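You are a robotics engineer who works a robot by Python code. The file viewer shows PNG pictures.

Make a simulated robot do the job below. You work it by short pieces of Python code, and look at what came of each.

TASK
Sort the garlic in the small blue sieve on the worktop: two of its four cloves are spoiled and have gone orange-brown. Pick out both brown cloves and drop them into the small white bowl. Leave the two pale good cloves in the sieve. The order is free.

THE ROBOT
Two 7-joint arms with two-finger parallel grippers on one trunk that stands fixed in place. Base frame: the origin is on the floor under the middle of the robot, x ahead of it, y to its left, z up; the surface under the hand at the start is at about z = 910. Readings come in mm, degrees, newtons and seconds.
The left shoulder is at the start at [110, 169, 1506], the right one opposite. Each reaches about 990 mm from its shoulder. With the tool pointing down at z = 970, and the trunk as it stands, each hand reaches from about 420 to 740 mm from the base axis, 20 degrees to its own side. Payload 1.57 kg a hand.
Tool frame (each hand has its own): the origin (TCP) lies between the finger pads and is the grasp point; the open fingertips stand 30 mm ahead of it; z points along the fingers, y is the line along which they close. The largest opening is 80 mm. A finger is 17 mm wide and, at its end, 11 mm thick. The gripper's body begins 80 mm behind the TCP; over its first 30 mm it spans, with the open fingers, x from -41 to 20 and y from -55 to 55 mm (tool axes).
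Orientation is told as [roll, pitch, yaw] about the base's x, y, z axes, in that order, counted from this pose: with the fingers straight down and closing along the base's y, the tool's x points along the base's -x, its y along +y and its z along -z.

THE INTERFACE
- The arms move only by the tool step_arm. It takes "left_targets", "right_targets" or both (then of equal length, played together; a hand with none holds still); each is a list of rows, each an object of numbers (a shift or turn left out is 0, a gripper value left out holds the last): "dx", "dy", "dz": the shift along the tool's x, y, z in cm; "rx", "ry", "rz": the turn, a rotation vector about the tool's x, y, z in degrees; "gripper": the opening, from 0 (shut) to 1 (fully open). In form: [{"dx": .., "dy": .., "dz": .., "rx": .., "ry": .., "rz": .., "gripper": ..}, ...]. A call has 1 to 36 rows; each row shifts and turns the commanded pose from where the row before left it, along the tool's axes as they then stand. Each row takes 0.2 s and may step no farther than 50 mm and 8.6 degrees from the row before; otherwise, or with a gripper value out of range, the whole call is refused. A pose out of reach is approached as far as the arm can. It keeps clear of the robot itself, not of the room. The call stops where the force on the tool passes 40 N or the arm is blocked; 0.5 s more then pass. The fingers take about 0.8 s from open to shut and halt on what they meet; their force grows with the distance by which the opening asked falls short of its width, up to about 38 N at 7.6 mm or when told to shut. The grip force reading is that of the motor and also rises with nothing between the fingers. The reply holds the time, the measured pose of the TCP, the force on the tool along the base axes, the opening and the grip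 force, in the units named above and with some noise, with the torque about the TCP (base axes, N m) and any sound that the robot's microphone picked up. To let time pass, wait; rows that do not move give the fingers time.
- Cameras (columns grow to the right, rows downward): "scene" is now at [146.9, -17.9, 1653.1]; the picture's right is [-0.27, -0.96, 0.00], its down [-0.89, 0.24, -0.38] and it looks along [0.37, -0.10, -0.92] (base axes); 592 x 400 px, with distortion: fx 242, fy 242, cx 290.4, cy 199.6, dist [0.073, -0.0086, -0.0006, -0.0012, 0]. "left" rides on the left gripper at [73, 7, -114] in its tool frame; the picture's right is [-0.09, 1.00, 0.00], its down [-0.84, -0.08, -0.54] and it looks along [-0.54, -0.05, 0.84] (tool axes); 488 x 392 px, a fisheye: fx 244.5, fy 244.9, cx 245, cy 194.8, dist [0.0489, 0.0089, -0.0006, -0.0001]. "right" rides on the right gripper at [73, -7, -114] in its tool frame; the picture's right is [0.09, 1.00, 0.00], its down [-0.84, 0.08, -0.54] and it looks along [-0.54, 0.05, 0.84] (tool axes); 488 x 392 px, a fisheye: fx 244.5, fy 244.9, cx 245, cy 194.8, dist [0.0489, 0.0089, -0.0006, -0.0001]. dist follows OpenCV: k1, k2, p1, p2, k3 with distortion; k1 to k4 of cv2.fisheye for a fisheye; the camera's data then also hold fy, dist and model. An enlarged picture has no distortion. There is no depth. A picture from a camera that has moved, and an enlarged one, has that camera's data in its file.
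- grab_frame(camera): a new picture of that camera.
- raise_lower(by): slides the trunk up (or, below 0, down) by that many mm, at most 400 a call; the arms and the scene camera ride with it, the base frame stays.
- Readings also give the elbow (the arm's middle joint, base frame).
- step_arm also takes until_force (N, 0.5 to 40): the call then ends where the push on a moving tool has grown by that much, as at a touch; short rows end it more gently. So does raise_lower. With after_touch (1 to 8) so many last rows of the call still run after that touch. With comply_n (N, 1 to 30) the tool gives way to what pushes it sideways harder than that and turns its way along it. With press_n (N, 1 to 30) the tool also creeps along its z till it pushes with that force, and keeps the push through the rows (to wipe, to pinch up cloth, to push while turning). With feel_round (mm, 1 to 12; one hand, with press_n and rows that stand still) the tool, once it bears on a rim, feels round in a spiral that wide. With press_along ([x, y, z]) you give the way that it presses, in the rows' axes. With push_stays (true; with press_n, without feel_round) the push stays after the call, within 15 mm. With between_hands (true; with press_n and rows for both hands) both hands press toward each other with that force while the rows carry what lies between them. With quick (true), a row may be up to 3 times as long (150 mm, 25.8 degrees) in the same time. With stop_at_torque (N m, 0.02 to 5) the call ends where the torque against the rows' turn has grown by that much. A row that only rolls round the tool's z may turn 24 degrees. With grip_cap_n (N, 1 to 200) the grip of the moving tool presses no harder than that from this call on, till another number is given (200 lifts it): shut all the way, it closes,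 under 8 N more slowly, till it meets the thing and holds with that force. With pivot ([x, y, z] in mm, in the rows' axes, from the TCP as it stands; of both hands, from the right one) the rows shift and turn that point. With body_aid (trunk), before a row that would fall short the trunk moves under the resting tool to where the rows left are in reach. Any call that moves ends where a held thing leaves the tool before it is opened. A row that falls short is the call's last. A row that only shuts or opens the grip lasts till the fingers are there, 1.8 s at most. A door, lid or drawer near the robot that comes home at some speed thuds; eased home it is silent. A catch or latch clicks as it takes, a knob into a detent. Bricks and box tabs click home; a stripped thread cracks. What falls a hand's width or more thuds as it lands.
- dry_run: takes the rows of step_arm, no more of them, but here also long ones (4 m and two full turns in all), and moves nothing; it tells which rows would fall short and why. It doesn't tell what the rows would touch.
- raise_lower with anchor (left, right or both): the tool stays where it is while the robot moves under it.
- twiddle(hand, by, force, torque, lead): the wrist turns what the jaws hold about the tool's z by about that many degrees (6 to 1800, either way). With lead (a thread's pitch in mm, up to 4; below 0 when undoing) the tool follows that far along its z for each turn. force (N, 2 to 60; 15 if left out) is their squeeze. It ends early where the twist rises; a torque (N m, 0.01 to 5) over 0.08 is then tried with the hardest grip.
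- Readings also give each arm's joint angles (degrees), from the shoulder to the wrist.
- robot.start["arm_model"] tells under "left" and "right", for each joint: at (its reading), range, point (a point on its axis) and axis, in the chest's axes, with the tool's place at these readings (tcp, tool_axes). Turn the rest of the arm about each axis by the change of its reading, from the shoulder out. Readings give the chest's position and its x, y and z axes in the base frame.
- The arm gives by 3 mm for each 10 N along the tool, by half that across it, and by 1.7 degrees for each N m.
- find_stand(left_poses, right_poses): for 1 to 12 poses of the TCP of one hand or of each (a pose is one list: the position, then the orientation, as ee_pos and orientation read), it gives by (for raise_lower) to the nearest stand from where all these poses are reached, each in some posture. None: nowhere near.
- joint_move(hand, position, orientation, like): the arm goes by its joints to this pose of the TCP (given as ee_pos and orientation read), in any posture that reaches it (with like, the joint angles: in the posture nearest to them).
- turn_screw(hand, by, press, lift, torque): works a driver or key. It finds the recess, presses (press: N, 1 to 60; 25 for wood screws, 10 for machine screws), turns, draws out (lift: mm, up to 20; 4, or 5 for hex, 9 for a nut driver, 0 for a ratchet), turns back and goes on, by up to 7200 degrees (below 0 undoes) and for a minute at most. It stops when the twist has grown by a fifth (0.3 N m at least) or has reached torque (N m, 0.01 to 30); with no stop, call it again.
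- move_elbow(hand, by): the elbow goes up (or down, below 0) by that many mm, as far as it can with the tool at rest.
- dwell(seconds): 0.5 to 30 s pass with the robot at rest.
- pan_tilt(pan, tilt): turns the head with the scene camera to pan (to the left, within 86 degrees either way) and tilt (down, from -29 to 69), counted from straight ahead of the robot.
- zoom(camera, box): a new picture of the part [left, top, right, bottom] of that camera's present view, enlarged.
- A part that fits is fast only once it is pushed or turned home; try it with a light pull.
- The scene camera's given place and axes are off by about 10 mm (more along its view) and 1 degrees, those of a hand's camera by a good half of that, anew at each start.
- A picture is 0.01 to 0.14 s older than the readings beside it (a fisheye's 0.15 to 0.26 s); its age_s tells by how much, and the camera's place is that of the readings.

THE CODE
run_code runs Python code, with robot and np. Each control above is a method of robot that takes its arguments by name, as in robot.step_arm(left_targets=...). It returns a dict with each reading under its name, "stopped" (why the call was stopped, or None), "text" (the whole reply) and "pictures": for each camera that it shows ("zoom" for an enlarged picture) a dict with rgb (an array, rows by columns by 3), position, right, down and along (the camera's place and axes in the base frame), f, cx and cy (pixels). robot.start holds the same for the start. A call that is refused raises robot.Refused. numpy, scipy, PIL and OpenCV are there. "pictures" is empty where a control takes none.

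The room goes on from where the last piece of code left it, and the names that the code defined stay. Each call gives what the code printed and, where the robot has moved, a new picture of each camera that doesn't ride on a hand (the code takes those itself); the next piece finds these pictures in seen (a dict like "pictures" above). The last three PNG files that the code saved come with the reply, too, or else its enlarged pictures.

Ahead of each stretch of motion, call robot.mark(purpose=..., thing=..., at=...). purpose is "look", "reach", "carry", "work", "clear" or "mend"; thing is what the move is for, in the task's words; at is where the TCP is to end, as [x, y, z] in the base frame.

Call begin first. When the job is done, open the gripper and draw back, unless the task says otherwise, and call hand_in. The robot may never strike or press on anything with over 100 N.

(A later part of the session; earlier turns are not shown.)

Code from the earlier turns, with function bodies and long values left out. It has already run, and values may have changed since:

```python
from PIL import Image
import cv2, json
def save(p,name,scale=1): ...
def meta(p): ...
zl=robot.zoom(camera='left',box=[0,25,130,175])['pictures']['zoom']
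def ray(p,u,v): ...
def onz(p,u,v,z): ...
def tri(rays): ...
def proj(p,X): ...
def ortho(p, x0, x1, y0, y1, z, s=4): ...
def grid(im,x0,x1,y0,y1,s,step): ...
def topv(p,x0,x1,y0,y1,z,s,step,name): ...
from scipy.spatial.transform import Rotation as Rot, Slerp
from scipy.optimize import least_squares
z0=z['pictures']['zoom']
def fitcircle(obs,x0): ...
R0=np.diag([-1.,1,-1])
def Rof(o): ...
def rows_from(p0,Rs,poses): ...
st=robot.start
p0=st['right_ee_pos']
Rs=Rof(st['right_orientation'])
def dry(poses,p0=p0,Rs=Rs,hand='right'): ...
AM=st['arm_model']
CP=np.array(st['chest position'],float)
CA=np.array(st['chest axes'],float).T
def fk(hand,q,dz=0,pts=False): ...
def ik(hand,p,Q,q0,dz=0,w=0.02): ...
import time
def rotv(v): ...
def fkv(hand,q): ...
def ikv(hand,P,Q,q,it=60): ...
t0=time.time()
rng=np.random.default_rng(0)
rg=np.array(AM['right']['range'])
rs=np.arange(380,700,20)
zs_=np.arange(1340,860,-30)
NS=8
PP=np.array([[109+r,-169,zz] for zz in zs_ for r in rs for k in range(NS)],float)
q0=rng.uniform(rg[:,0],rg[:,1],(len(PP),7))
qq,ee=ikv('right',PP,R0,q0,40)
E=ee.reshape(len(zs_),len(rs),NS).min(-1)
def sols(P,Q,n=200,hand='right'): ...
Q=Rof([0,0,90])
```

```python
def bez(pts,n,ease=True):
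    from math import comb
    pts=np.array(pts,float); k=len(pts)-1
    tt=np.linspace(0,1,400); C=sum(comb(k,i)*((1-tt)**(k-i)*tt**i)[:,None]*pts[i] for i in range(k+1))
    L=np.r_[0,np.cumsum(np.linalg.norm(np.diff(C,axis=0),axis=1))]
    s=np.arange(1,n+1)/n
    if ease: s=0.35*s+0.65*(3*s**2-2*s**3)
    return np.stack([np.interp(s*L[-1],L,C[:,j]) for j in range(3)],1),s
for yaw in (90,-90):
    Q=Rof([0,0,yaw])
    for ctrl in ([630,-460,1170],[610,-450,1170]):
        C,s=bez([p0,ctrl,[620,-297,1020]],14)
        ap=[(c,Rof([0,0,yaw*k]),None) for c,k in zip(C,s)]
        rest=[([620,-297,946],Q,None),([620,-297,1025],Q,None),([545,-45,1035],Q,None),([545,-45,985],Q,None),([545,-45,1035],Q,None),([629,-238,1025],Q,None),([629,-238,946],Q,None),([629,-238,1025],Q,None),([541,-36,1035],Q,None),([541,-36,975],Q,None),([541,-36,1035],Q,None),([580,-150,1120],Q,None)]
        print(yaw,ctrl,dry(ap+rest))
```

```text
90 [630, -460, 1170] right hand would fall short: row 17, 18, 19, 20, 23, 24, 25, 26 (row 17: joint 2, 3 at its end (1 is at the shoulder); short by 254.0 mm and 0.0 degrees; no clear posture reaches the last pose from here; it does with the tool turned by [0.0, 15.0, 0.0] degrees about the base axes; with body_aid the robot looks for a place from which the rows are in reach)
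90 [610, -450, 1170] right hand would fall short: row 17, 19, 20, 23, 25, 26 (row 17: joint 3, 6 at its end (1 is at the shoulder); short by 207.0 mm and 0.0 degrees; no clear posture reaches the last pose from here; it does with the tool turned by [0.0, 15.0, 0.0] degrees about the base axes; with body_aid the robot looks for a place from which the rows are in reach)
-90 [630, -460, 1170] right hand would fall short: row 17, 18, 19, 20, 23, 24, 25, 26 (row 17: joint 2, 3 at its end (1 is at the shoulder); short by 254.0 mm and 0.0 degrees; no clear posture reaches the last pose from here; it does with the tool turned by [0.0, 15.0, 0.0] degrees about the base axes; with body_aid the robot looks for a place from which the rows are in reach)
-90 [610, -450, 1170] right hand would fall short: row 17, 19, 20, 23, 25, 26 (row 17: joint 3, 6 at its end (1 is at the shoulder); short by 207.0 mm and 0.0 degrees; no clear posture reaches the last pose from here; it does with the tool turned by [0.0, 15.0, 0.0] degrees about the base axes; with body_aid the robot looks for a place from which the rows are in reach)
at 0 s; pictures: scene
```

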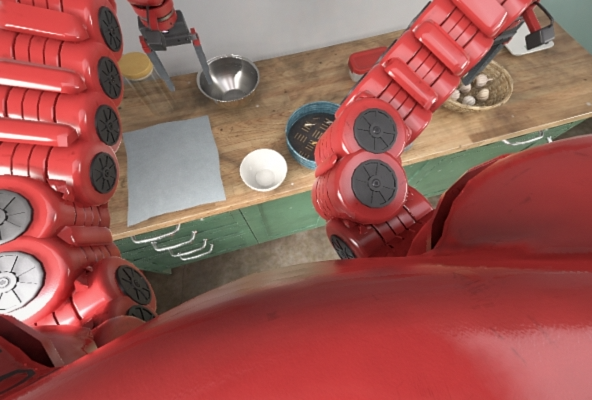

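```python
import re
t0=time.time()
Q=Rof([0,0,90])
C,s=bez([p0,[610,-450,1170],[620,-297,1020]],6)
ap=[(c,Rof([0,0,90*k]),None) for c,k in zip(C,s)]
for h in (985,1000,1010,1020):
  for B in ([541,-36],[560,-40]):
    rest=[([620,-297,946],Q,None),([620,-297,h],Q,None),(B+[h],Q,None),(B+[985],Q,None),(B+[h],Q,None),([629,-238,h],Q,None),([629,-238,946],Q,None)]
    print(h,B,dry(ap+rest)[:260])
for tilt in (10,15,20,-10,-15,-20):
    Qb=Rot.from_euler('y',tilt,degrees=True).as_matrix()@Q
    h=1030;B=[541,-36]
    rest=[([620,-297,946],Q,None),([620,-297,h],Q,None),(B+[h],Qb,None),(B+[985],Qb,None),(B+[h],Qb,None),([629,-238,h],Q,None),([629,-238,946],Q,None)]
    print(tilt,Qb[:,2],dry(ap+rest)[:260])
print(time.time()-t0)
s=sols([395,-144,970],R0); s=s[np.abs(s[:,4])<95]; print(s[::max(1,len(s)//10)])
```

```text
985 [541, -36] every row is in reach
985 [560, -40] every row is in reach
1000 [541, -36] every row is in reach
1000 [560, -40] every row is in reach
1010 [541, -36] every row is in reach
1010 [560, -40] every row is in reach
1020 [541, -36] right hand would fall short: row 9, 11, 12 (row 9: joint 3, 6 at its end (1 is at the shoulder); short by 183.0 mm and 0.0 degrees; another posture of the arm reaches the last pose; with body_aid the robot looks for a place from which the rows are in reach)
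1020 [560, -40] right hand would fall short: row 9, 11, 12 (row 9: joint 3, 6 at its end (1 is at the shoulder); short by 154.0 mm and 0.0 degrees; another posture of the arm reaches the last pose; with body_aid the robot looks for a place from which the rows are in reach)
10 [-0.2  0.  -1. ] right hand would fall short: row 9, 10, 11, 12 (row 9: joint 3, 6 at its end (1 is at the shoulder); short by 228.0 mm and 9.0 degrees; another posture of the arm reaches the last pose; with body_aid the robot looks for a place from which the rows are in reach
15 [-0.3  0.  -1. ] right hand would fall short: row 9, 10, 11, 12 (row 9: joint 3, 6 at its end (1 is at the shoulder); short by 228.0 mm and 12.0 degrees; another posture of the arm reaches the last pose; with body_aid the robot looks for a place from which the rows are in reac
20 [-0.3  0.  -0.9] right hand would fall short: row 9, 10, 11, 12 (row 9: joint 3, 6 at its end (1 is at the shoulder); short by 226.0 mm and 16.0 degrees; another posture of the arm reaches the last pose; with body_aid the robot looks for a place from which the rows are in reac
-10 [ 0.2  0.  -1. ] every row is in reach
-15 [ 0.3  0.  -1. ] every row is in reach
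-20 [ 0.3  0.  -0.9] every row is in reach
3.209665536880493
[[  66.6   14.2  -33.9  -16.7   90.9   14.3  -98.8]
 [  68.8   12.8  -33.9  -16.2   89.6   15.5 -101.7]
 [  72.    10.6  -33.7  -15.4   87.2   17.2 -105.9]
 [  87.3    0.8  -31.4  -12.    70.9   23.4 -126.5]
 [-109.    -2.1   26.8  -16.2  -54.1   27.1  129.3]
 [   0.1    5.4  -35.9   35.2  -91.8  -38.   -54. ]
 [  -1.5    5.7  -34.4   35.6  -91.4  -39.   -54.3]
 [  -1.6    5.7  -34.4   35.6  -91.4  -39.   -54.3]
 [ -21.1    5.8   34.3   36.4   93.2  -39.    80.8]
 [ -21.2    5.7   34.5   36.4   93.3  -38.9   80.8]
 [ -22.3    5.5   35.6   36.3   93.7  -38.2   80.9]]
at 0 s; pictures: scene
```

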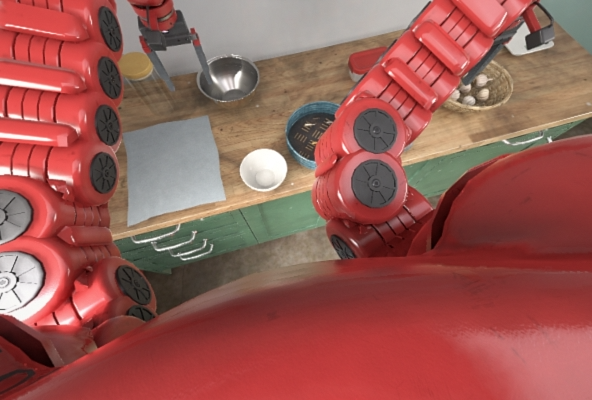

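```python
Q=Rof([0,0,90]); Qb=Rot.from_euler('y',-13,degrees=True).as_matrix()@Q
ok=None
for c1,c2 in (([600,-455,1195],[628,-300,1100]),([610,-460,1190],[640,-310,1100]),([620,-465,1180],[645,-320,1090])):
    C,s=bez([p0,c1,c2,[620,-296,1000]],13)
    ap=[(c,Rof([0,0,90*k]),1-(1-0.38)*min(1,(i+1)/10)) for i,(c,k) in enumerate(zip(C,s))]
    rest=[([620,-297,946],Q,None),([620,-297,1025],Q,None),([541,-36,1035],Qb,None),([541,-36,985],Qb,None)]
    t=dry(ap+rest); print(t)
    if t.startswith('every'): ok=ap;break
def check(rows):
    return max(10*np.linalg.norm([r['dx'],r['dy'],r['dz']]) for r in rows),max(np.linalg.norm([r['rx'],r['ry'],r['rz']]) for r in rows)
if ok:
    C,s=bez([p0,c1,c2,[620,-296,1000]],15)
    ap=[(c,Rof([0,0,90*k]),1-(1-0.38)*min(1,(i+1)/10)) for i,(c,k) in enumerate(zip(C,s))]
    rows=rows_from(p0,Rs,ap); print(check(rows)); print(C)
    t=dry(ap+rest); print(t)
    if t.startswith('every'):
        robot.mark(purpose='reach',thing='first brown clove',at=[620,-296,1000])
        r=robot.step_arm(right_targets=rows); print(r['text'])
        h1=robot.grab_frame(camera='right')['pictures']['right']; save(h1,'h1.png',2); print(meta(h1))
```

```text
right hand would fall short: row 8, 9 (row 8: joint 3, 6 at its end (1 is at the shoulder); short by 24.0 mm and 6.0 degrees; another posture of the arm reaches the last pose; with body_aid the robot looks for a place from which the rows are in reach)
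every row is in reach
(np.float64(31.264858690064216), np.float64(7.941333333333318))
[[ 516.7 -497.2 1227.4]
 [ 530.  -489.9 1220.9]
 [ 545.5 -478.9 1211.8]
 [ 561.6 -464.3 1200.1]
 [ 577.  -446.3 1186. ]
 [ 591.  -425.9 1169.6]
 [ 602.8 -404.  1151.4]
 [ 612.2 -381.8 1131.6]
 [ 619.1 -360.3 1110.5]
 [ 623.5 -340.7 1088.7]
 [ 625.6 -324.2 1066.8]
 [ 625.6 -311.4 1045.6]
 [ 624.1 -302.8 1026.5]
 [ 622.  -298.  1010.8]
 [ 620.  -296.  1000. ]]
every row is in reach
time_s: 4.3
left_ee_pos: [695.6, 88.7, 1220.1]
left_orientation: [0.0, 0.2, -0.1]
left_wrist_force: [0.3, -0.3, 0.3]
left_moment: [0.01, 0.04, -0.02]
left_width: 79.7
left_grip_force: 0.0
left_joint angles: [20.5, 35.8, -18.4, 2.2, 11.1, -37.5, 19.2]
left_elbow: [508.5, 152.2, 1455.7]
right_ee_pos: [618.2, -296.3, 1001.7]
right_orientation: [0.0, 0.3, 90.0]
right_wrist_force: [0.1, -0.3, -0.4]
right_moment: [-0.01, -0.02, -0.02]
right_width: 29.6
right_grip_force: 0.0
right_joint angles: [-40.2, 32.3, 37.1, -4.6, -7.2, -24.4, -121.9]
right_elbow: [464.4, -199.3, 1339.1]
right joints allow a turn about the tool's z of: [290.0, -60.0]
trunk travel left (down, up): [-820.0, 70.0]
chest position: [5.1, 0.2, 1421.1]
chest axes: [[1.0, 0.0, -0.0035], [0.0, 1.0, 0.0001], [0.0035, -0.0001, 1.0]]
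head pan, tilt: [-15.4, 67.3]
{'position': array([ 625. , -368. , 1116.1]), 'right': array([-1. , -0.1, -0. ]), 'down': array([-0.1,  0.8,  0.5]), 'along': array([-0. ,  0.5, -0.8]), 'f': 244.5, 'cx': 245.0, 'cy': 194.8, 'fy': 244.9, 'dist': array([ 0.,  0., -0., -0.]), 'model': 'fisheye', 'age_s': 0.196}
at 4 s; pictures: scene, h1.png
```

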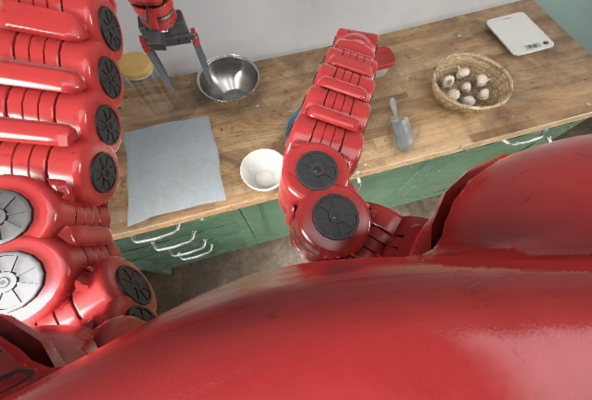

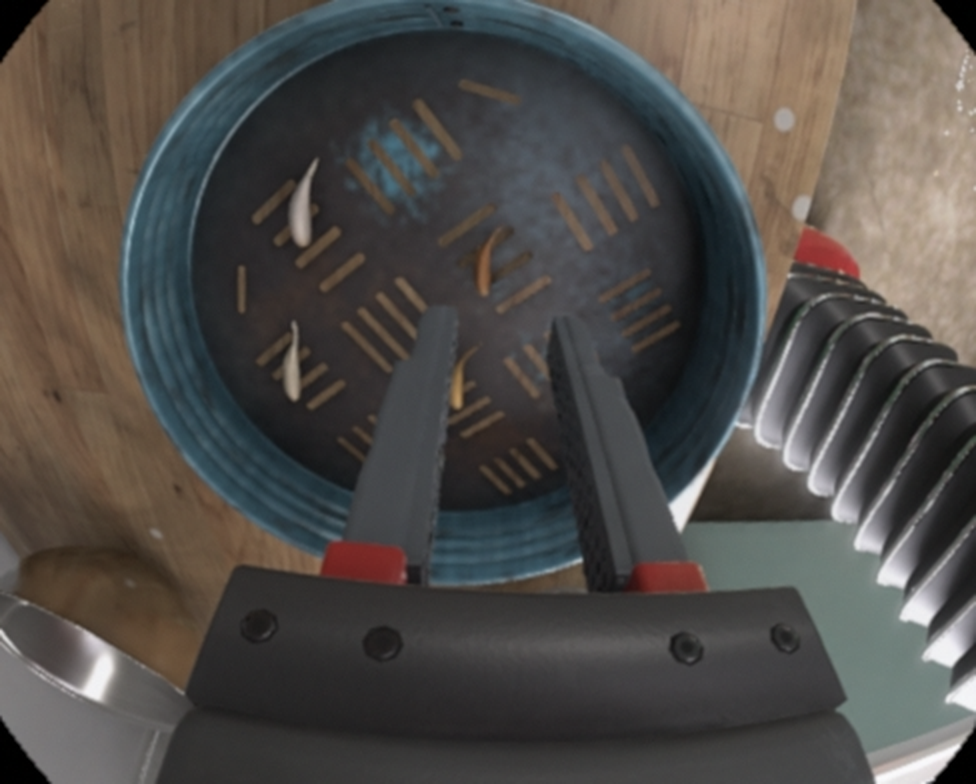

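```python
za=robot.zoom(camera='right',box=[195,95,305,215])['pictures']['zoom']
tp=np.array(r['right_ee_pos']);TR=Rof(r['right_orientation'])
def tips(p,tp,TR,w,name,sc=2,extra=[]):
    im=cv2.resize(np.asarray(p['rgb']).astype(np.uint8),None,fx=sc,fy=sc,interpolation=cv2.INTER_CUBIC)
    for sx in (-8.5,8.5):
        for sy in (-w/2,w/2):
            uv=(proj(p,tp+TR@np.array([sx,sy,30]))+0.5)*sc; cv2.circle(im,tuple(int(x) for x in uv),3,(0,255,0),-1)
    for X in extra:
        uv=(proj(p,X)+0.5)*sc; cv2.circle(im,tuple(int(x) for x in uv),3,(255,0,255),-1)
    Image.fromarray(im).save(name)
tips(za,tp,TR,r['right_width'],'za.png',extra=[[620.4,-296.6,921.7],[628.8,-237.7,920.4]])
zb=robot.zoom(camera='left',box=[15,70,95,145])['pictures']['zoom']
tips(zb,tp,TR,r['right_width'],'zb.png',extra=[[620.4,-296.6,921.7],[628.8,-237.7,920.4]])
topv(za,580,670,-330,-215,919,8,10,'ta.png')
```

```text
at 4 s; pictures: za.png, zb.png, ta.png
```

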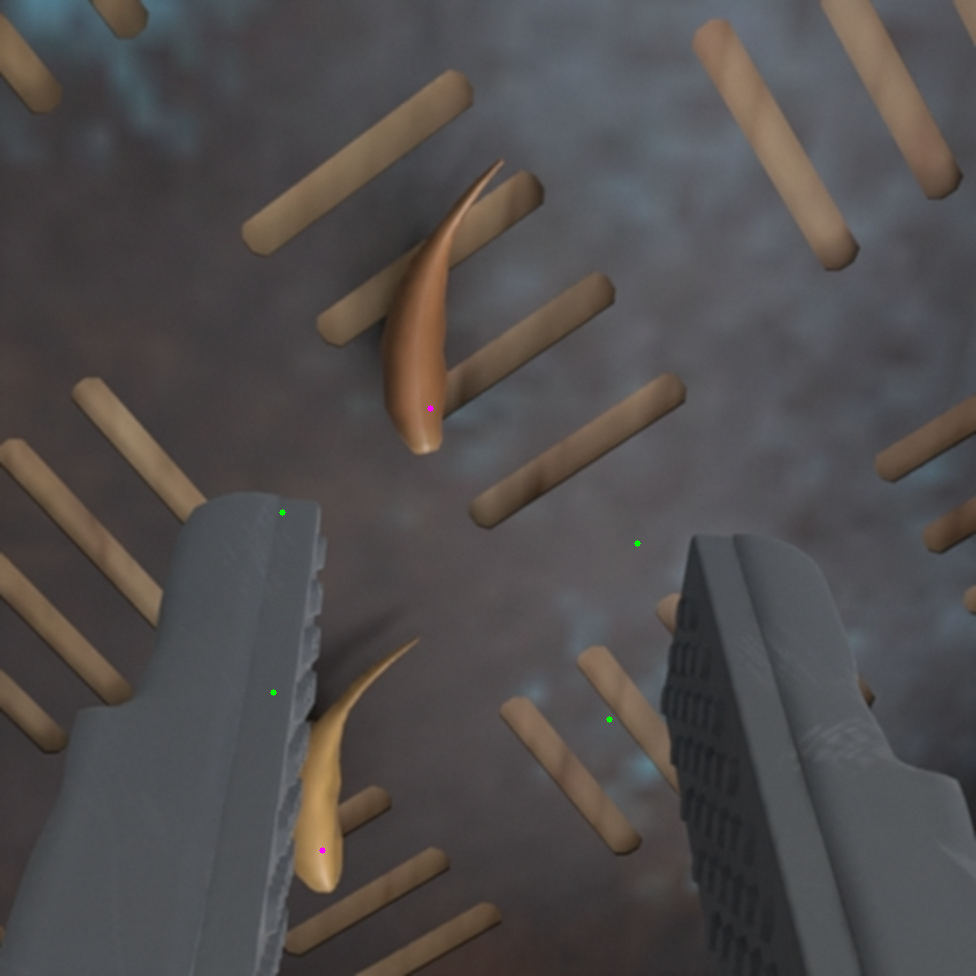

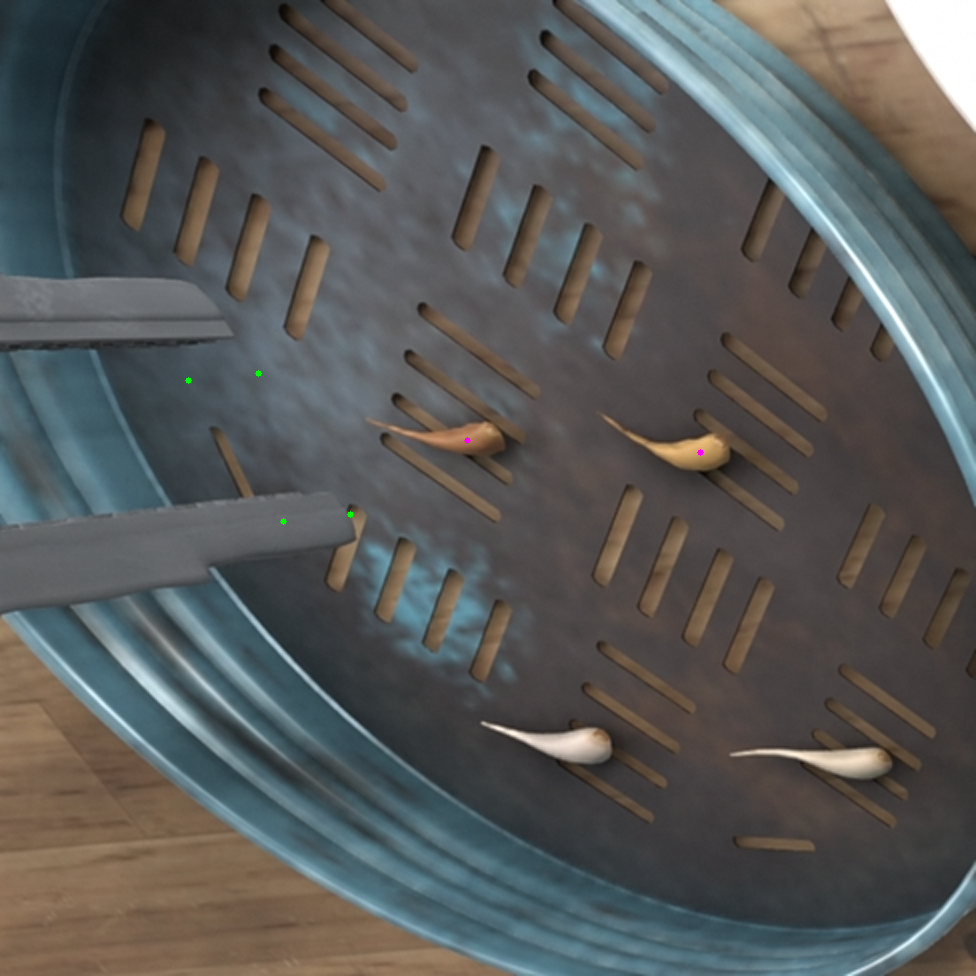

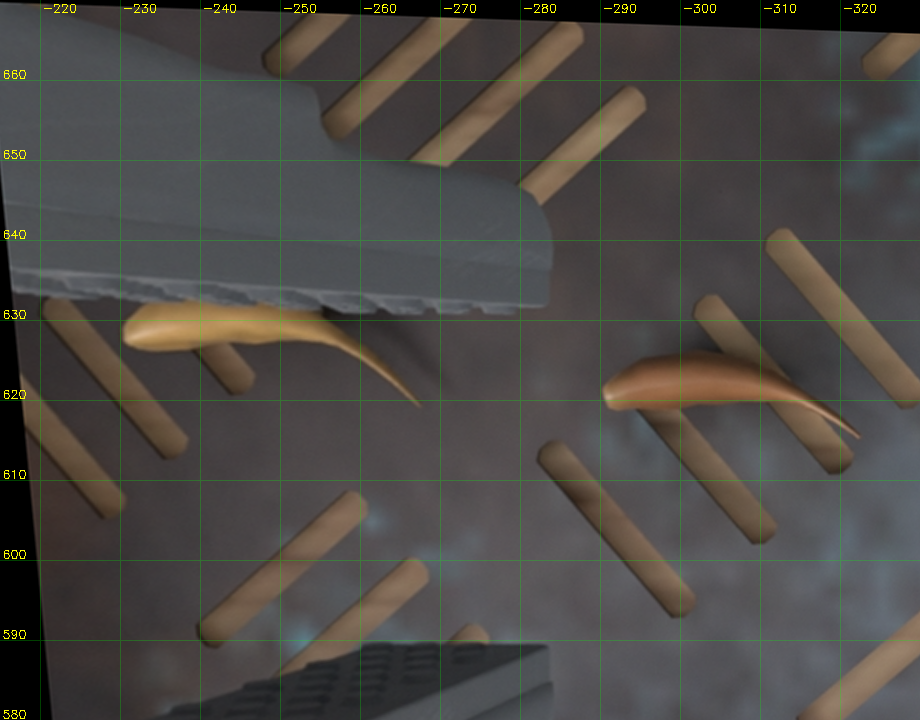

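```python
def T(a,b,pa=None,pb=None):
    pa=pa or za; pb=pb or zb
    return tri([ray(pa,a[0]/2-.25,a[1]/2-.25),ray(pb,b[0]/2-.25,b[1]/2-.25)])
print('tip -x,+y',T((663,700),(232,335)),'model',tp+TR@np.array([-8.5,14.8,30]))
print('tail brown',T((502,160),(367,420)))
print('tail yellow',T((419,639),(601,414)))
print('root brown',T((424,450),(490,428)))
print('root yellow',T((323,886),(717,440)))
print('mid brown',T((415,365),(468,440)))
for a,b in (((485,513),(534,391)),((672,390),(424,309)),((600,288),(410,357)),((528,188),(398,400)),((456,87),(385,439)),((259,238),(495,516)),((333,328),(507,478)),((517,712),(634,491)),((594,660),(643,267))):
    print('slot',T(a,b))
for zt in (970,972,974):
    print(zt,[onz(za,u/2,v/2,zt) for u,v in ((320,503),(694,536),(663,700))],[onz(zb,u/2,v/2,zt) for u,v in ((232,335),(332,492))])
```

```text
tip -x,+y (array([ 597.3, -289.5,  970.2]), [1.4, 1.4]) model [ 603.4 -288.   971.7]
tail brown (array([ 614.5, -322.5,  919.1]), [0.9, 0.9])
tail yellow (array([ 618.4, -264.5,  913.4]), [0.6, 0.6])
root brown (array([ 619.5, -290.9,  919.4]), [1.1, 1.1])
root yellow (array([ 627.4, -231.9,  920. ]), [0.9, 0.9])
mid brown (array([ 621.4, -299.9,  918. ]), [0.9, 0.9])
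slot (array([ 611.9, -280.7,  911.5]), [0.8, 0.8])
slot (array([ 592. , -297.4,  911.3]), [1.2, 1.2])
slot (array([ 601.8, -308.2,  911.6]), [1.1, 1.1])
slot (array([ 610.9, -318.2,  911.8]), [1.1, 1.1])
slot (array([ 619.4, -327.7,  912.3]), [1.2, 1.2])
slot (array([ 639.6, -310.4,  912.3]), [0.6, 0.6])
slot (array([ 631. , -301.2,  912. ]), [0.7, 0.7])
slot (array([ 621.6, -260.2,  923.4]), [14.6, 14.6])
slot (array([ 590. , -251.5,  889.9]), [4.4, 4.4])
970 [array([ 629.9, -305.2,  970. ]), array([ 598.4, -305.2,  970. ]), array([ 598.6, -289.4,  970. ])] [array([ 596., -290.,  970.]), array([ 628.2, -290.4,  970. ])]
972 [array([ 629.9, -306.1,  972. ]), array([ 598.8, -306.1,  972. ]), array([ 598.9, -290.5,  972. ])] [array([ 596.1, -287.9,  972. ]), array([ 628.2, -288.3,  972. ])]
974 [array([ 629.8, -306.9,  974. ]), array([ 599.1, -306.9,  974. ]), array([ 599.3, -291.5,  974. ])] [array([ 596.3, -285.7,  974. ]), array([ 628.2, -286.1,  974. ])]
at 4 s; pictures: none, as the robot has not moved
```

```python
def cur(r): return np.array(r['right_ee_pos'],float),Rof(r['right_orientation'])
def short(r): print({k:r[k] for k in ('stopped','time_s','right_ee_pos','right_orientation','right_wrist_force','right_width','right_grip_force','right_joint angles')}); print([l for l in r['text'].split('\n') if not l.startswith(('left','right_','chest','head','trunk','time'))])
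tp,TR=cur(r)
goal=np.array([626.2,-298.8,951.5])
C,s=bez([tp,[goal[0],goal[1],980],goal],5)
robot.mark(purpose='reach',thing='first brown clove',at=[626,-299,944])
r=robot.step_arm(right_targets=rows_from(tp,Q,[(c,Q,0.3) for c in C])); short(r)
tp,TR=cur(r)
za=robot.zoom(camera='right',box=[205,115,295,205])['pictures']['zoom']
zb=robot.zoom(camera='left',box=[20,70,75,120])['pictures']['zoom']
save(za,'za.png',2);save(zb,'zb.png',2)
```

```text
{'stopped': None, 'time_s': 5.8, 'right_ee_pos': [626.5, -297.6, 951.6], 'right_orientation': [0.3, -0.2, 90.0], 'right_wrist_force': [0.0, 0.4, 0.1], 'right_width': 23.9, 'right_grip_force': 0.1, 'right_joint angles': [-29.8, 30.3, 30.2, -6.1, -0.6, -22.0, -120.3]}
["right joints allow a turn about the tool's z of: [290.0, -60.0]"]
at 6 s; pictures: scene, za.png, zb.png
```

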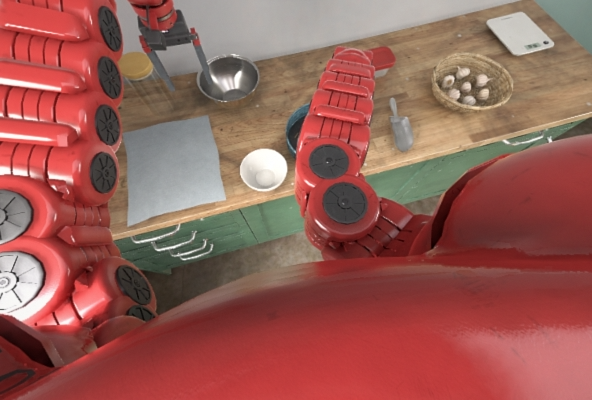

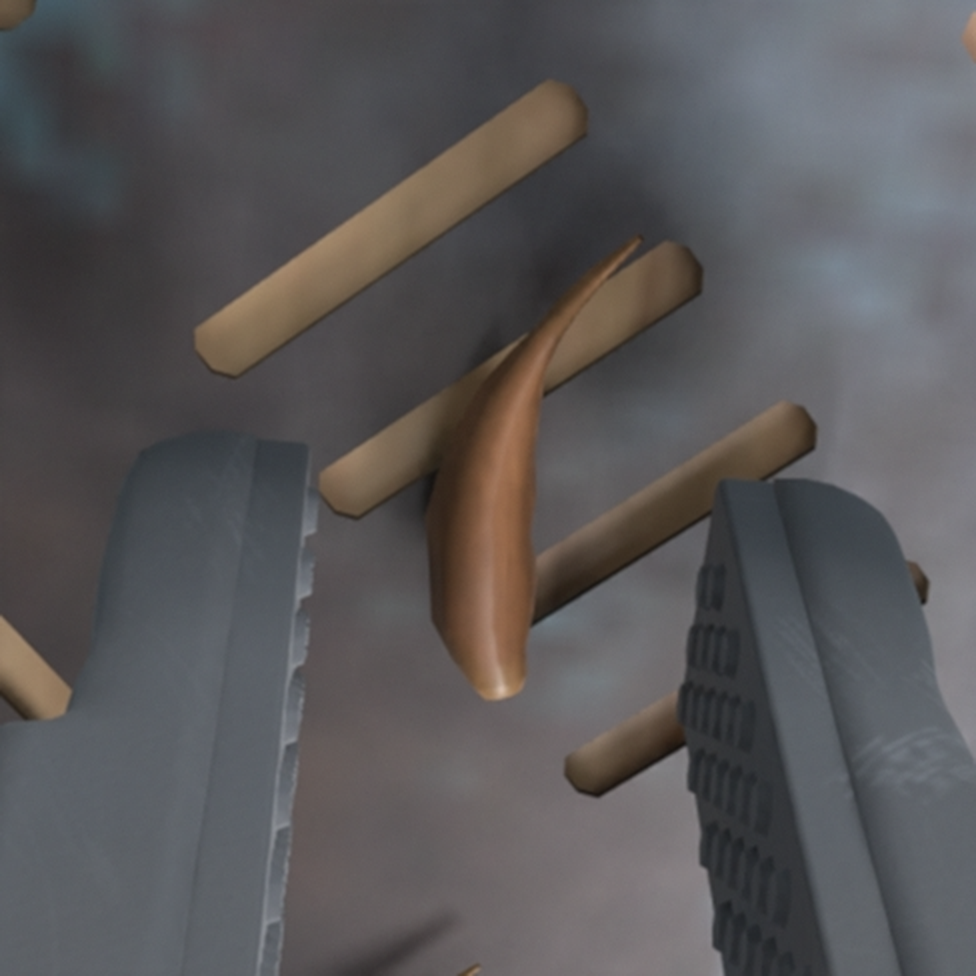

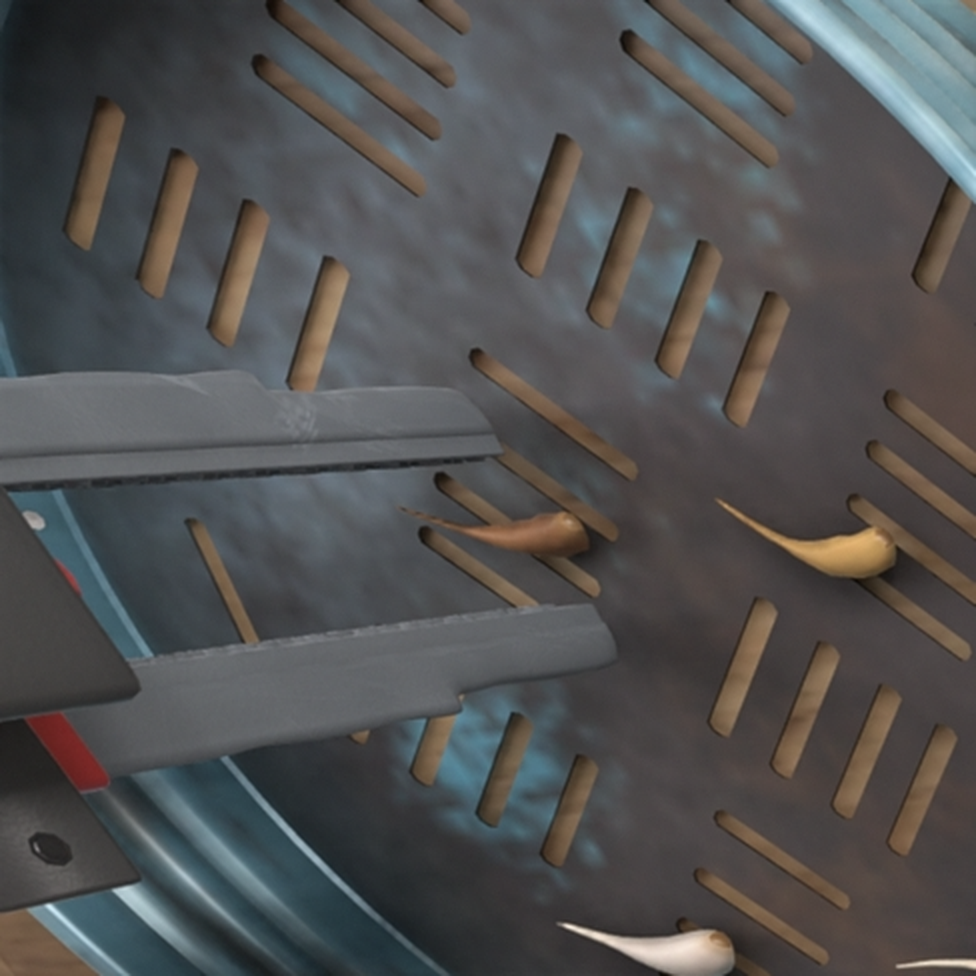

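```python
print('tip',T((681,690),(502,452)))
print('tail',T((640,238),(399,509)),'root',T((498,692),(566,522)),'mid',T((483,550),(535,534)))
for a,b in (((590,775),(630,470)),((793,425),(495,452)),((678,268),(443,484)),((560,108),(427,537)),((345,490),(591,587))):
    print('slot',T(a,b))
print([onz(za,u/2,v/2,920) for u,v in ((308,445),(720,480),(681,690))],[onz(za,u/2,v/2,917) for u,v in ((428,540),(537,540),(432,610),(532,620),(470,410),(542,410))])
```

```text
tip (array([ 608.4, -293.4,  922. ]), [2.2, 2.2])
tail (array([ 615.2, -321.9,  919.8]), [1.8, 1.8]) root (array([ 620.3, -291.1,  919.9]), [1.8, 1.8]) mid (array([ 621.9, -300.2,  918.1]), [2.1, 2.1])
slot (array([ 612.7, -280.4,  911.6]), [1.6, 1.6])
slot (array([ 604.9, -306.9,  909.7]), [0.7, 0.7])
slot (array([ 611.7, -317.7,  912.4]), [1.8, 1.8])
slot (array([ 620.2, -327. ,  912.8]), [1.8, 1.8])
slot (array([ 631.4, -300.9,  912.3]), [1.6, 1.6])
[array([ 635.5, -307.2,  920. ]), array([ 610. , -307.1,  920. ]), array([ 610.3, -292.2,  920. ])] [array([ 627.5, -300. ,  917. ]), array([ 620.5, -300.6,  917. ]), array([ 626.8, -295. ,  917. ]), array([ 620.2, -294.9,  917. ]), array([ 625.7, -309.1,  917. ]), array([ 621.2, -309.5,  917. ])]
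at 6 s; pictures: none, as the robot has not moved
```

```python
tp,TR=cur(r)
poses=[(tp+np.array(d),Q,None) for d in ([0.6,-0.3,-4],[1,-0.5,-7],[1,-0.5,-8.5])]
r=robot.step_arm(right_targets=rows_from(tp,Q,poses),until_force=3); short(r)
if abs(r['right_wrist_force'][2])<3:
    r=robot.step_arm(right_targets=[dict(gripper=0)],grip_cap_n=8); short(r)
za=robot.zoom(camera='right',box=[205,115,295,205])['pictures']['zoom']
zb=robot.zoom(camera='left',box=[20,70,75,120])['pictures']['zoom']
save(za,'za.png',2);save(zb,'zb.png',2)
```

```text
{'stopped': "stopped in row 3 (right hand): the force on the tool changed by as much as was asked; the commanded pose now lies on the row's line, as far along as the tool got", 'time_s': 7.1, 'right_ee_pos': [627.2, -298.1, 943.6], 'right_orientation': [0.2, -0.1, 90.0], 'right_wrist_force': [-0.6, -0.2, 0.6], 'right_width': 23.8, 'right_grip_force': 0.2, 'right_joint angles': [-28.5, 29.9, 29.2, -6.2, 0.5, -21.7, -120.1]}
["right joints allow a turn about the tool's z of: [290.0, -60.0]", "stopped in row 3 (right hand): the force on the tool changed by as much as was asked; the commanded pose now lies on the row's line, as far along as the tool got"]
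{'stopped': None, 'time_s': 9.2, 'right_ee_pos': [626.8, -298.5, 943.7], 'right_orientation': [0.4, -0.2, 90.1], 'right_wrist_force': [-0.6, -1.0, 1.5], 'right_width': 5.4, 'right_grip_force': 9.3, 'right_joint angles': [-28.1, 29.8, 29.0, -6.1, 0.6, -21.9, -120.1]}
["right joints allow a turn about the tool's z of: [290.0, -60.0]"]
at 9 s; pictures: scene, za.png, zb.png
```

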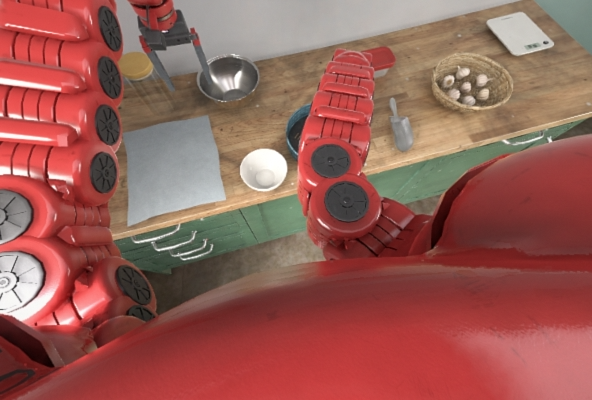

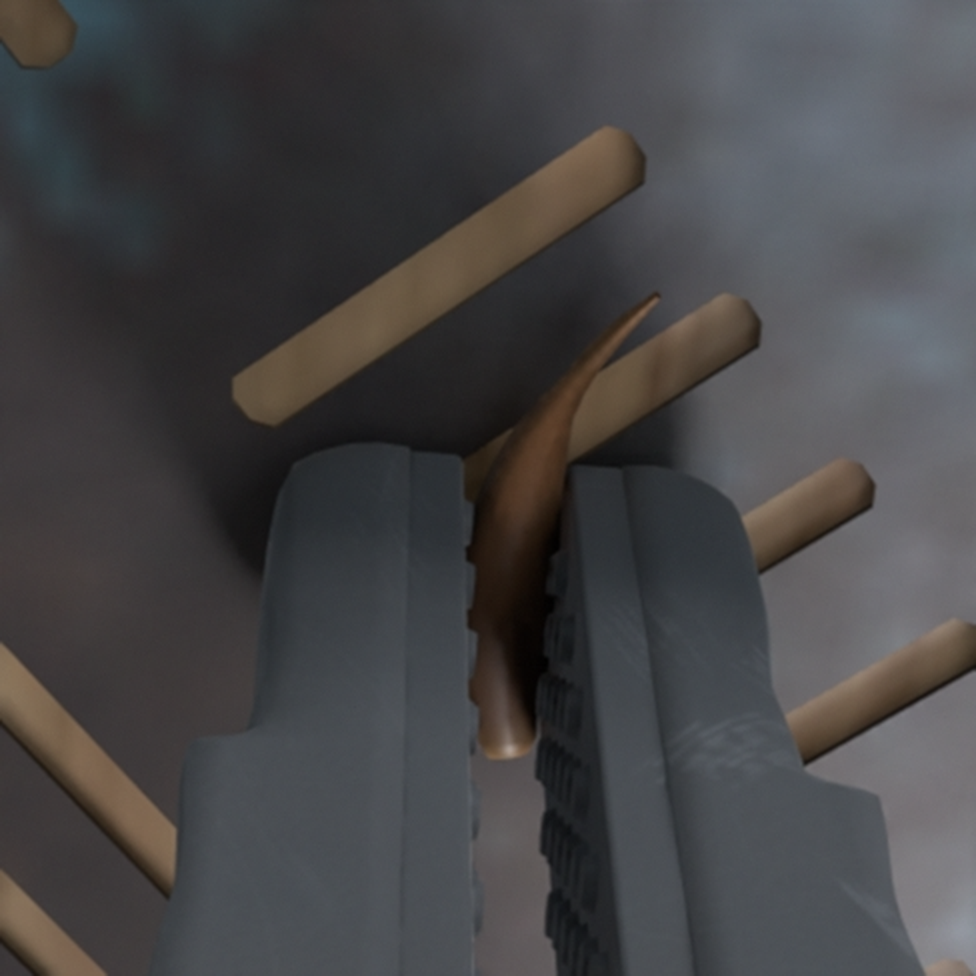

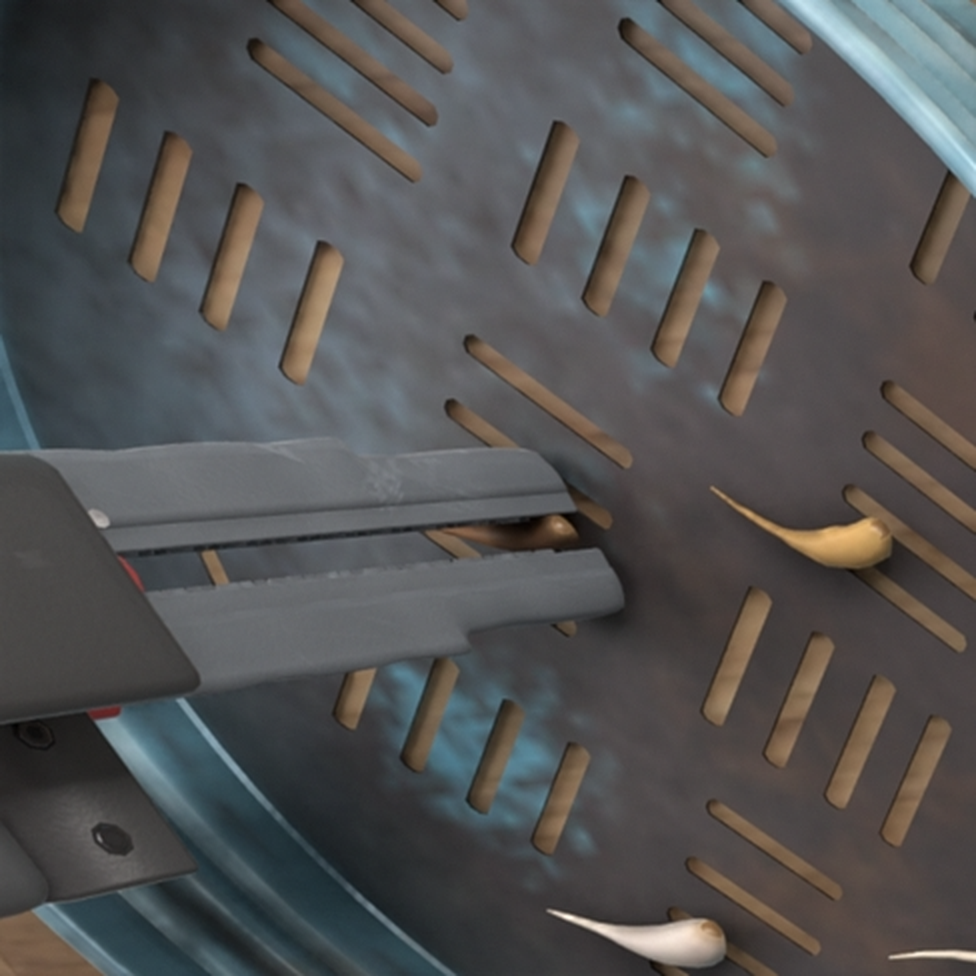

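```python
from scipy.interpolate import PchipInterpolator
print('bowl bottom',tri([ray(z0,195,323),ray(zl,809/2,579/2)]))
def spline(W,n,mix=0.7):
    W=np.array(W,float); d=np.r_[0,np.cumsum(np.linalg.norm(np.diff(W,axis=0),axis=1))]
    f=PchipInterpolator(d/d[-1],W,axis=0); s=np.arange(1,n+1)/n; s=(1-mix)*s+mix*(3*s**2-2*s**3)
    return f(np.clip(s,0,1)),s
def lean(a): return Rot.from_euler('y',-a,degrees=True).as_matrix()@Q
tp,TR=cur(r); grasp1=tp.copy()
plan=None
for L in (0,12):
    bx=545-30*np.sin(np.radians(L))
    W=[tp,tp+[0,2,35],[612,-245,1024],[580,-140,1038],[bx+7,-58,1024],[bx,-37,975]]
    C,s=spline(W,16)
    poses=[(c,lean(L*np.clip((k-0.1)/0.55,0,1)),None) for c,k in zip(C,s)]
    t=dry(poses,tp,Q); print(L,t)
    if t.startswith('every'): plan=poses;break
if plan:
    print(C)
    robot.mark(purpose='carry',thing='first brown clove',at=[float(x) for x in C[-1]])
    r=robot.step_arm(right_targets=rows_from(tp,Q,plan)); short(r)
    h=robot.grab_frame(camera='right')['pictures']['right']; save(h,'h.png',2)
    zb=robot.zoom(camera='left',box=[95,0,205,70])['pictures']['zoom']; save(zb,'zb.png',2)
```

```text
bowl bottom (array([539.4, -35.3, 921.7]), [2.1, 2.1])
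0 right hand would fall short: row 7, 8, 9, 10 (row 7: joint 3, 6 at its end (1 is at the shoulder); short by 20.0 mm and 0.0 degrees; another posture of the arm reaches the last pose; with body_aid the robot looks for a place from which the rows are in reach)
12 every row is in reach
[[ 626.8 -298.3  954.2]
 [ 626.8 -297.4  969.2]
 [ 626.4 -294.6  985.5]
 [ 622.5 -280.4 1003.7]
 [ 615.5 -256.7 1019.5]
 [ 608.3 -232.3 1027.2]
 [ 600.4 -204.8 1032.5]
 [ 591.5 -174.9 1036.3]
 [ 581.9 -145.5 1038. ]
 [ 570.8 -116.5 1036.9]
 [ 558.4  -87.9 1033. ]
 [ 548.8  -65.8 1027.4]
 [ 543.9  -52.7 1019.3]
 [ 540.9  -44.2 1003. ]
 [ 539.3  -39.3  986.4]
 [ 538.8  -37.   975. ]]
{'stopped': None, 'time_s': 14.1, 'right_ee_pos': [539.6, -37.2, 974.7], 'right_orientation': [-11.8, 0.1, 90.2], 'right_wrist_force': [-0.3, -0.9, 0.4], 'right_width': 5.4, 'right_grip_force': 9.0, 'right_joint angles': [-34.4, 6.4, 30.9, 27.7, 59.6, -36.9, -39.4]}
["right joints allow a turn about the tool's z of: [210.0, -130.0]"]
at 14 s; pictures: scene, h.png, zb.png
```

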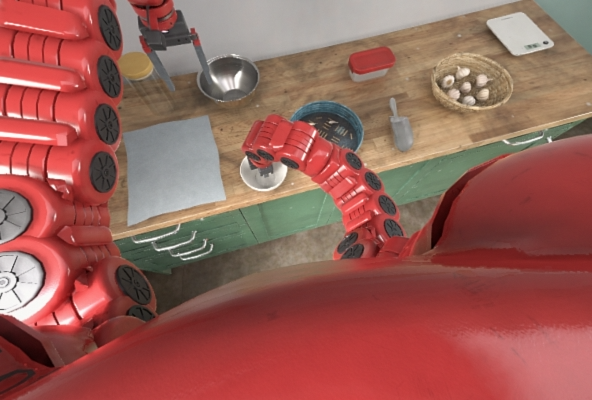

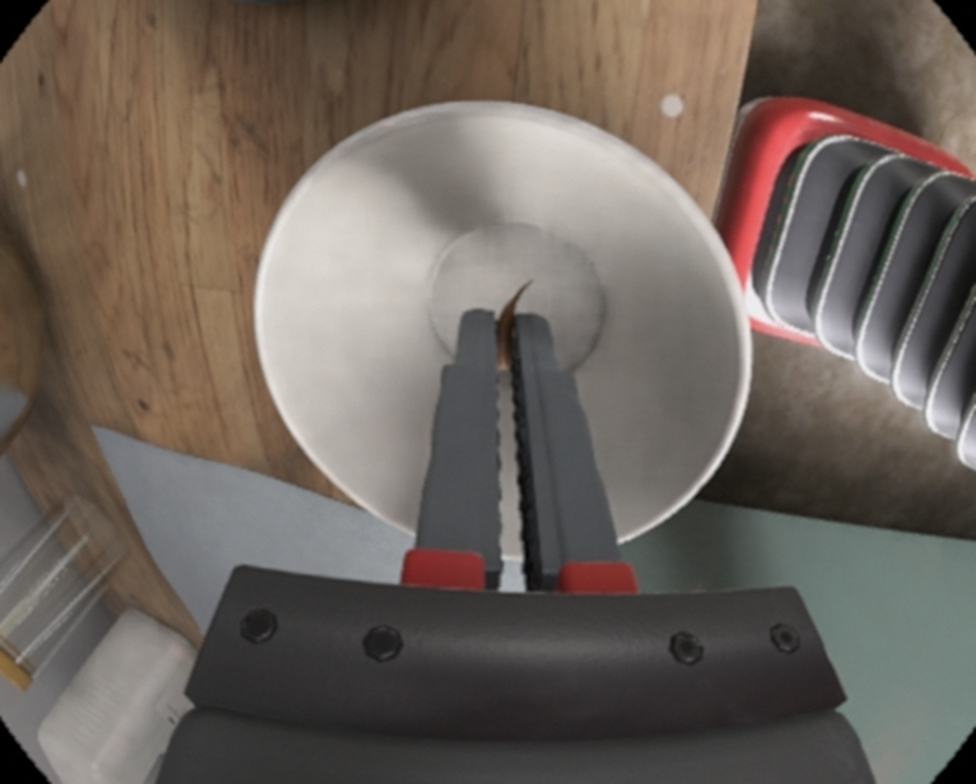

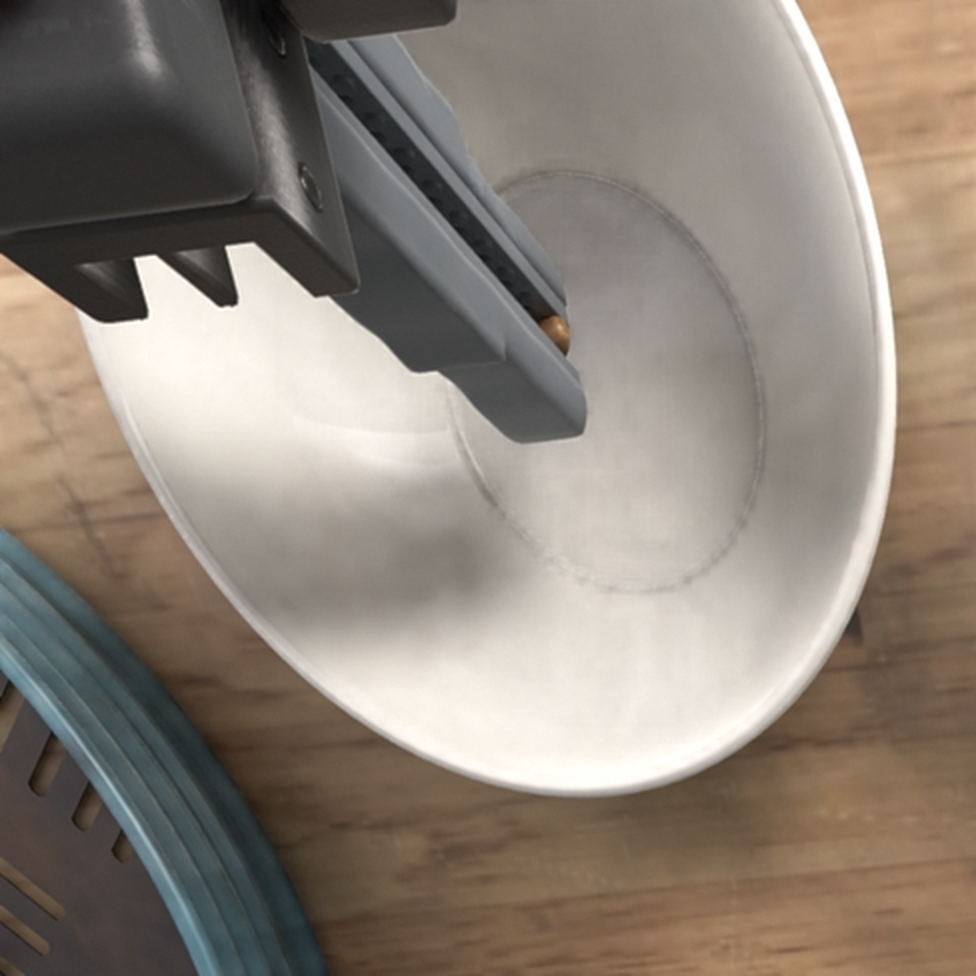

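```python
tp,TR=cur(r)
goal=np.array([634.5,-239,958])
W=[tp,[546,-55,1020],[580,-125,1036],[620,-205,1020],[633.5,-236,985],goal]
C,s=spline(W,14)
poses=[(c,lean(12*(1-np.clip((k-0.4)/0.5,0,1))),None) for c,k in zip(C,s)]
t=dry(poses+[(goal-[0,0,14],Q,None)],tp,lean(12)); print(t); print(C)
robot.mark(purpose='clear',thing='first brown clove',at=[float(x) for x in tp])
r=robot.step_arm(right_targets=[dict(gripper=0.32)]); short(r)
h=robot.zoom(camera='right',box=[190,100,320,220])['pictures']['zoom']; save(h,'h.png',1)
# is the clove still at the pads?
```

```text
every row is in reach
[[ 540.   -39.2  985.8]
 [ 541.7  -43.9 1002.1]
 [ 544.9  -52.2 1017.5]
 [ 550.8  -66.1 1025.6]
 [ 562.1  -89.2 1032.1]
 [ 575.8 -116.5 1035.7]
 [ 588.7 -142.3 1035.1]
 [ 602.1 -168.6 1031. ]
 [ 614.1 -192.5 1024.6]
 [ 623.3 -212.3 1015.9]
 [ 630.8 -229.3  999.1]
 [ 633.7 -236.5  982.3]
 [ 634.4 -238.6  968. ]
 [ 634.5 -239.   958. ]]
{'stopped': None, 'time_s': 14.7, 'right_ee_pos': [539.3, -36.7, 975.3], 'right_orientation': [-11.8, 0.1, 90.2], 'right_wrist_force': [0.0, -0.2, -0.7], 'right_width': 25.4, 'right_grip_force': 0.0, 'right_joint angles': [-34.5, 6.5, 30.9, 27.7, 59.6, -36.9, -39.5]}
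["right joints allow a turn about the tool's z of: [210.0, -130.0]"]
at 15 s; pictures: scene, h.png
```

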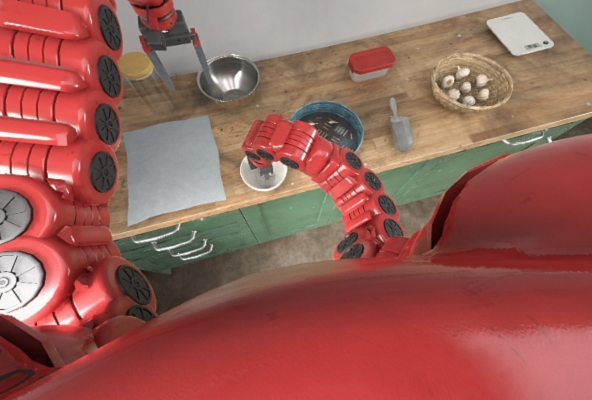

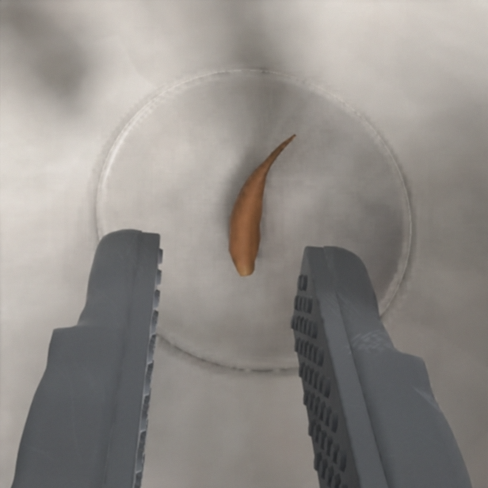

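```python
robot.mark(purpose='reach',thing='second brown clove',at=[634.5,-239,944])
r=robot.step_arm(right_targets=rows_from([538.9,-37,975],lean(12),poses)); short(r)
za=robot.zoom(camera='right',box=[205,115,295,205])['pictures']['zoom']
zb=robot.zoom(camera='left',box=[42,68,97,118])['pictures']['zoom']
save(za,'za.png',2);save(zb,'zb.png',2)
```

```text
{'stopped': None, 'time_s': 18.0, 'right_ee_pos': [634.4, -238.5, 958.3], 'right_orientation': [0.0, 0.1, 90.1], 'right_wrist_force': [1.1, -0.2, -0.2], 'right_width': 25.4, 'right_grip_force': 0.1, 'right_joint angles': [-29.5, 15.7, 27.8, 11.8, 35.8, -35.3, -96.2]}
["right joints allow a turn about the tool's z of: [280.0, -70.0]"]
at 18 s; pictures: scene, za.png, zb.png
```

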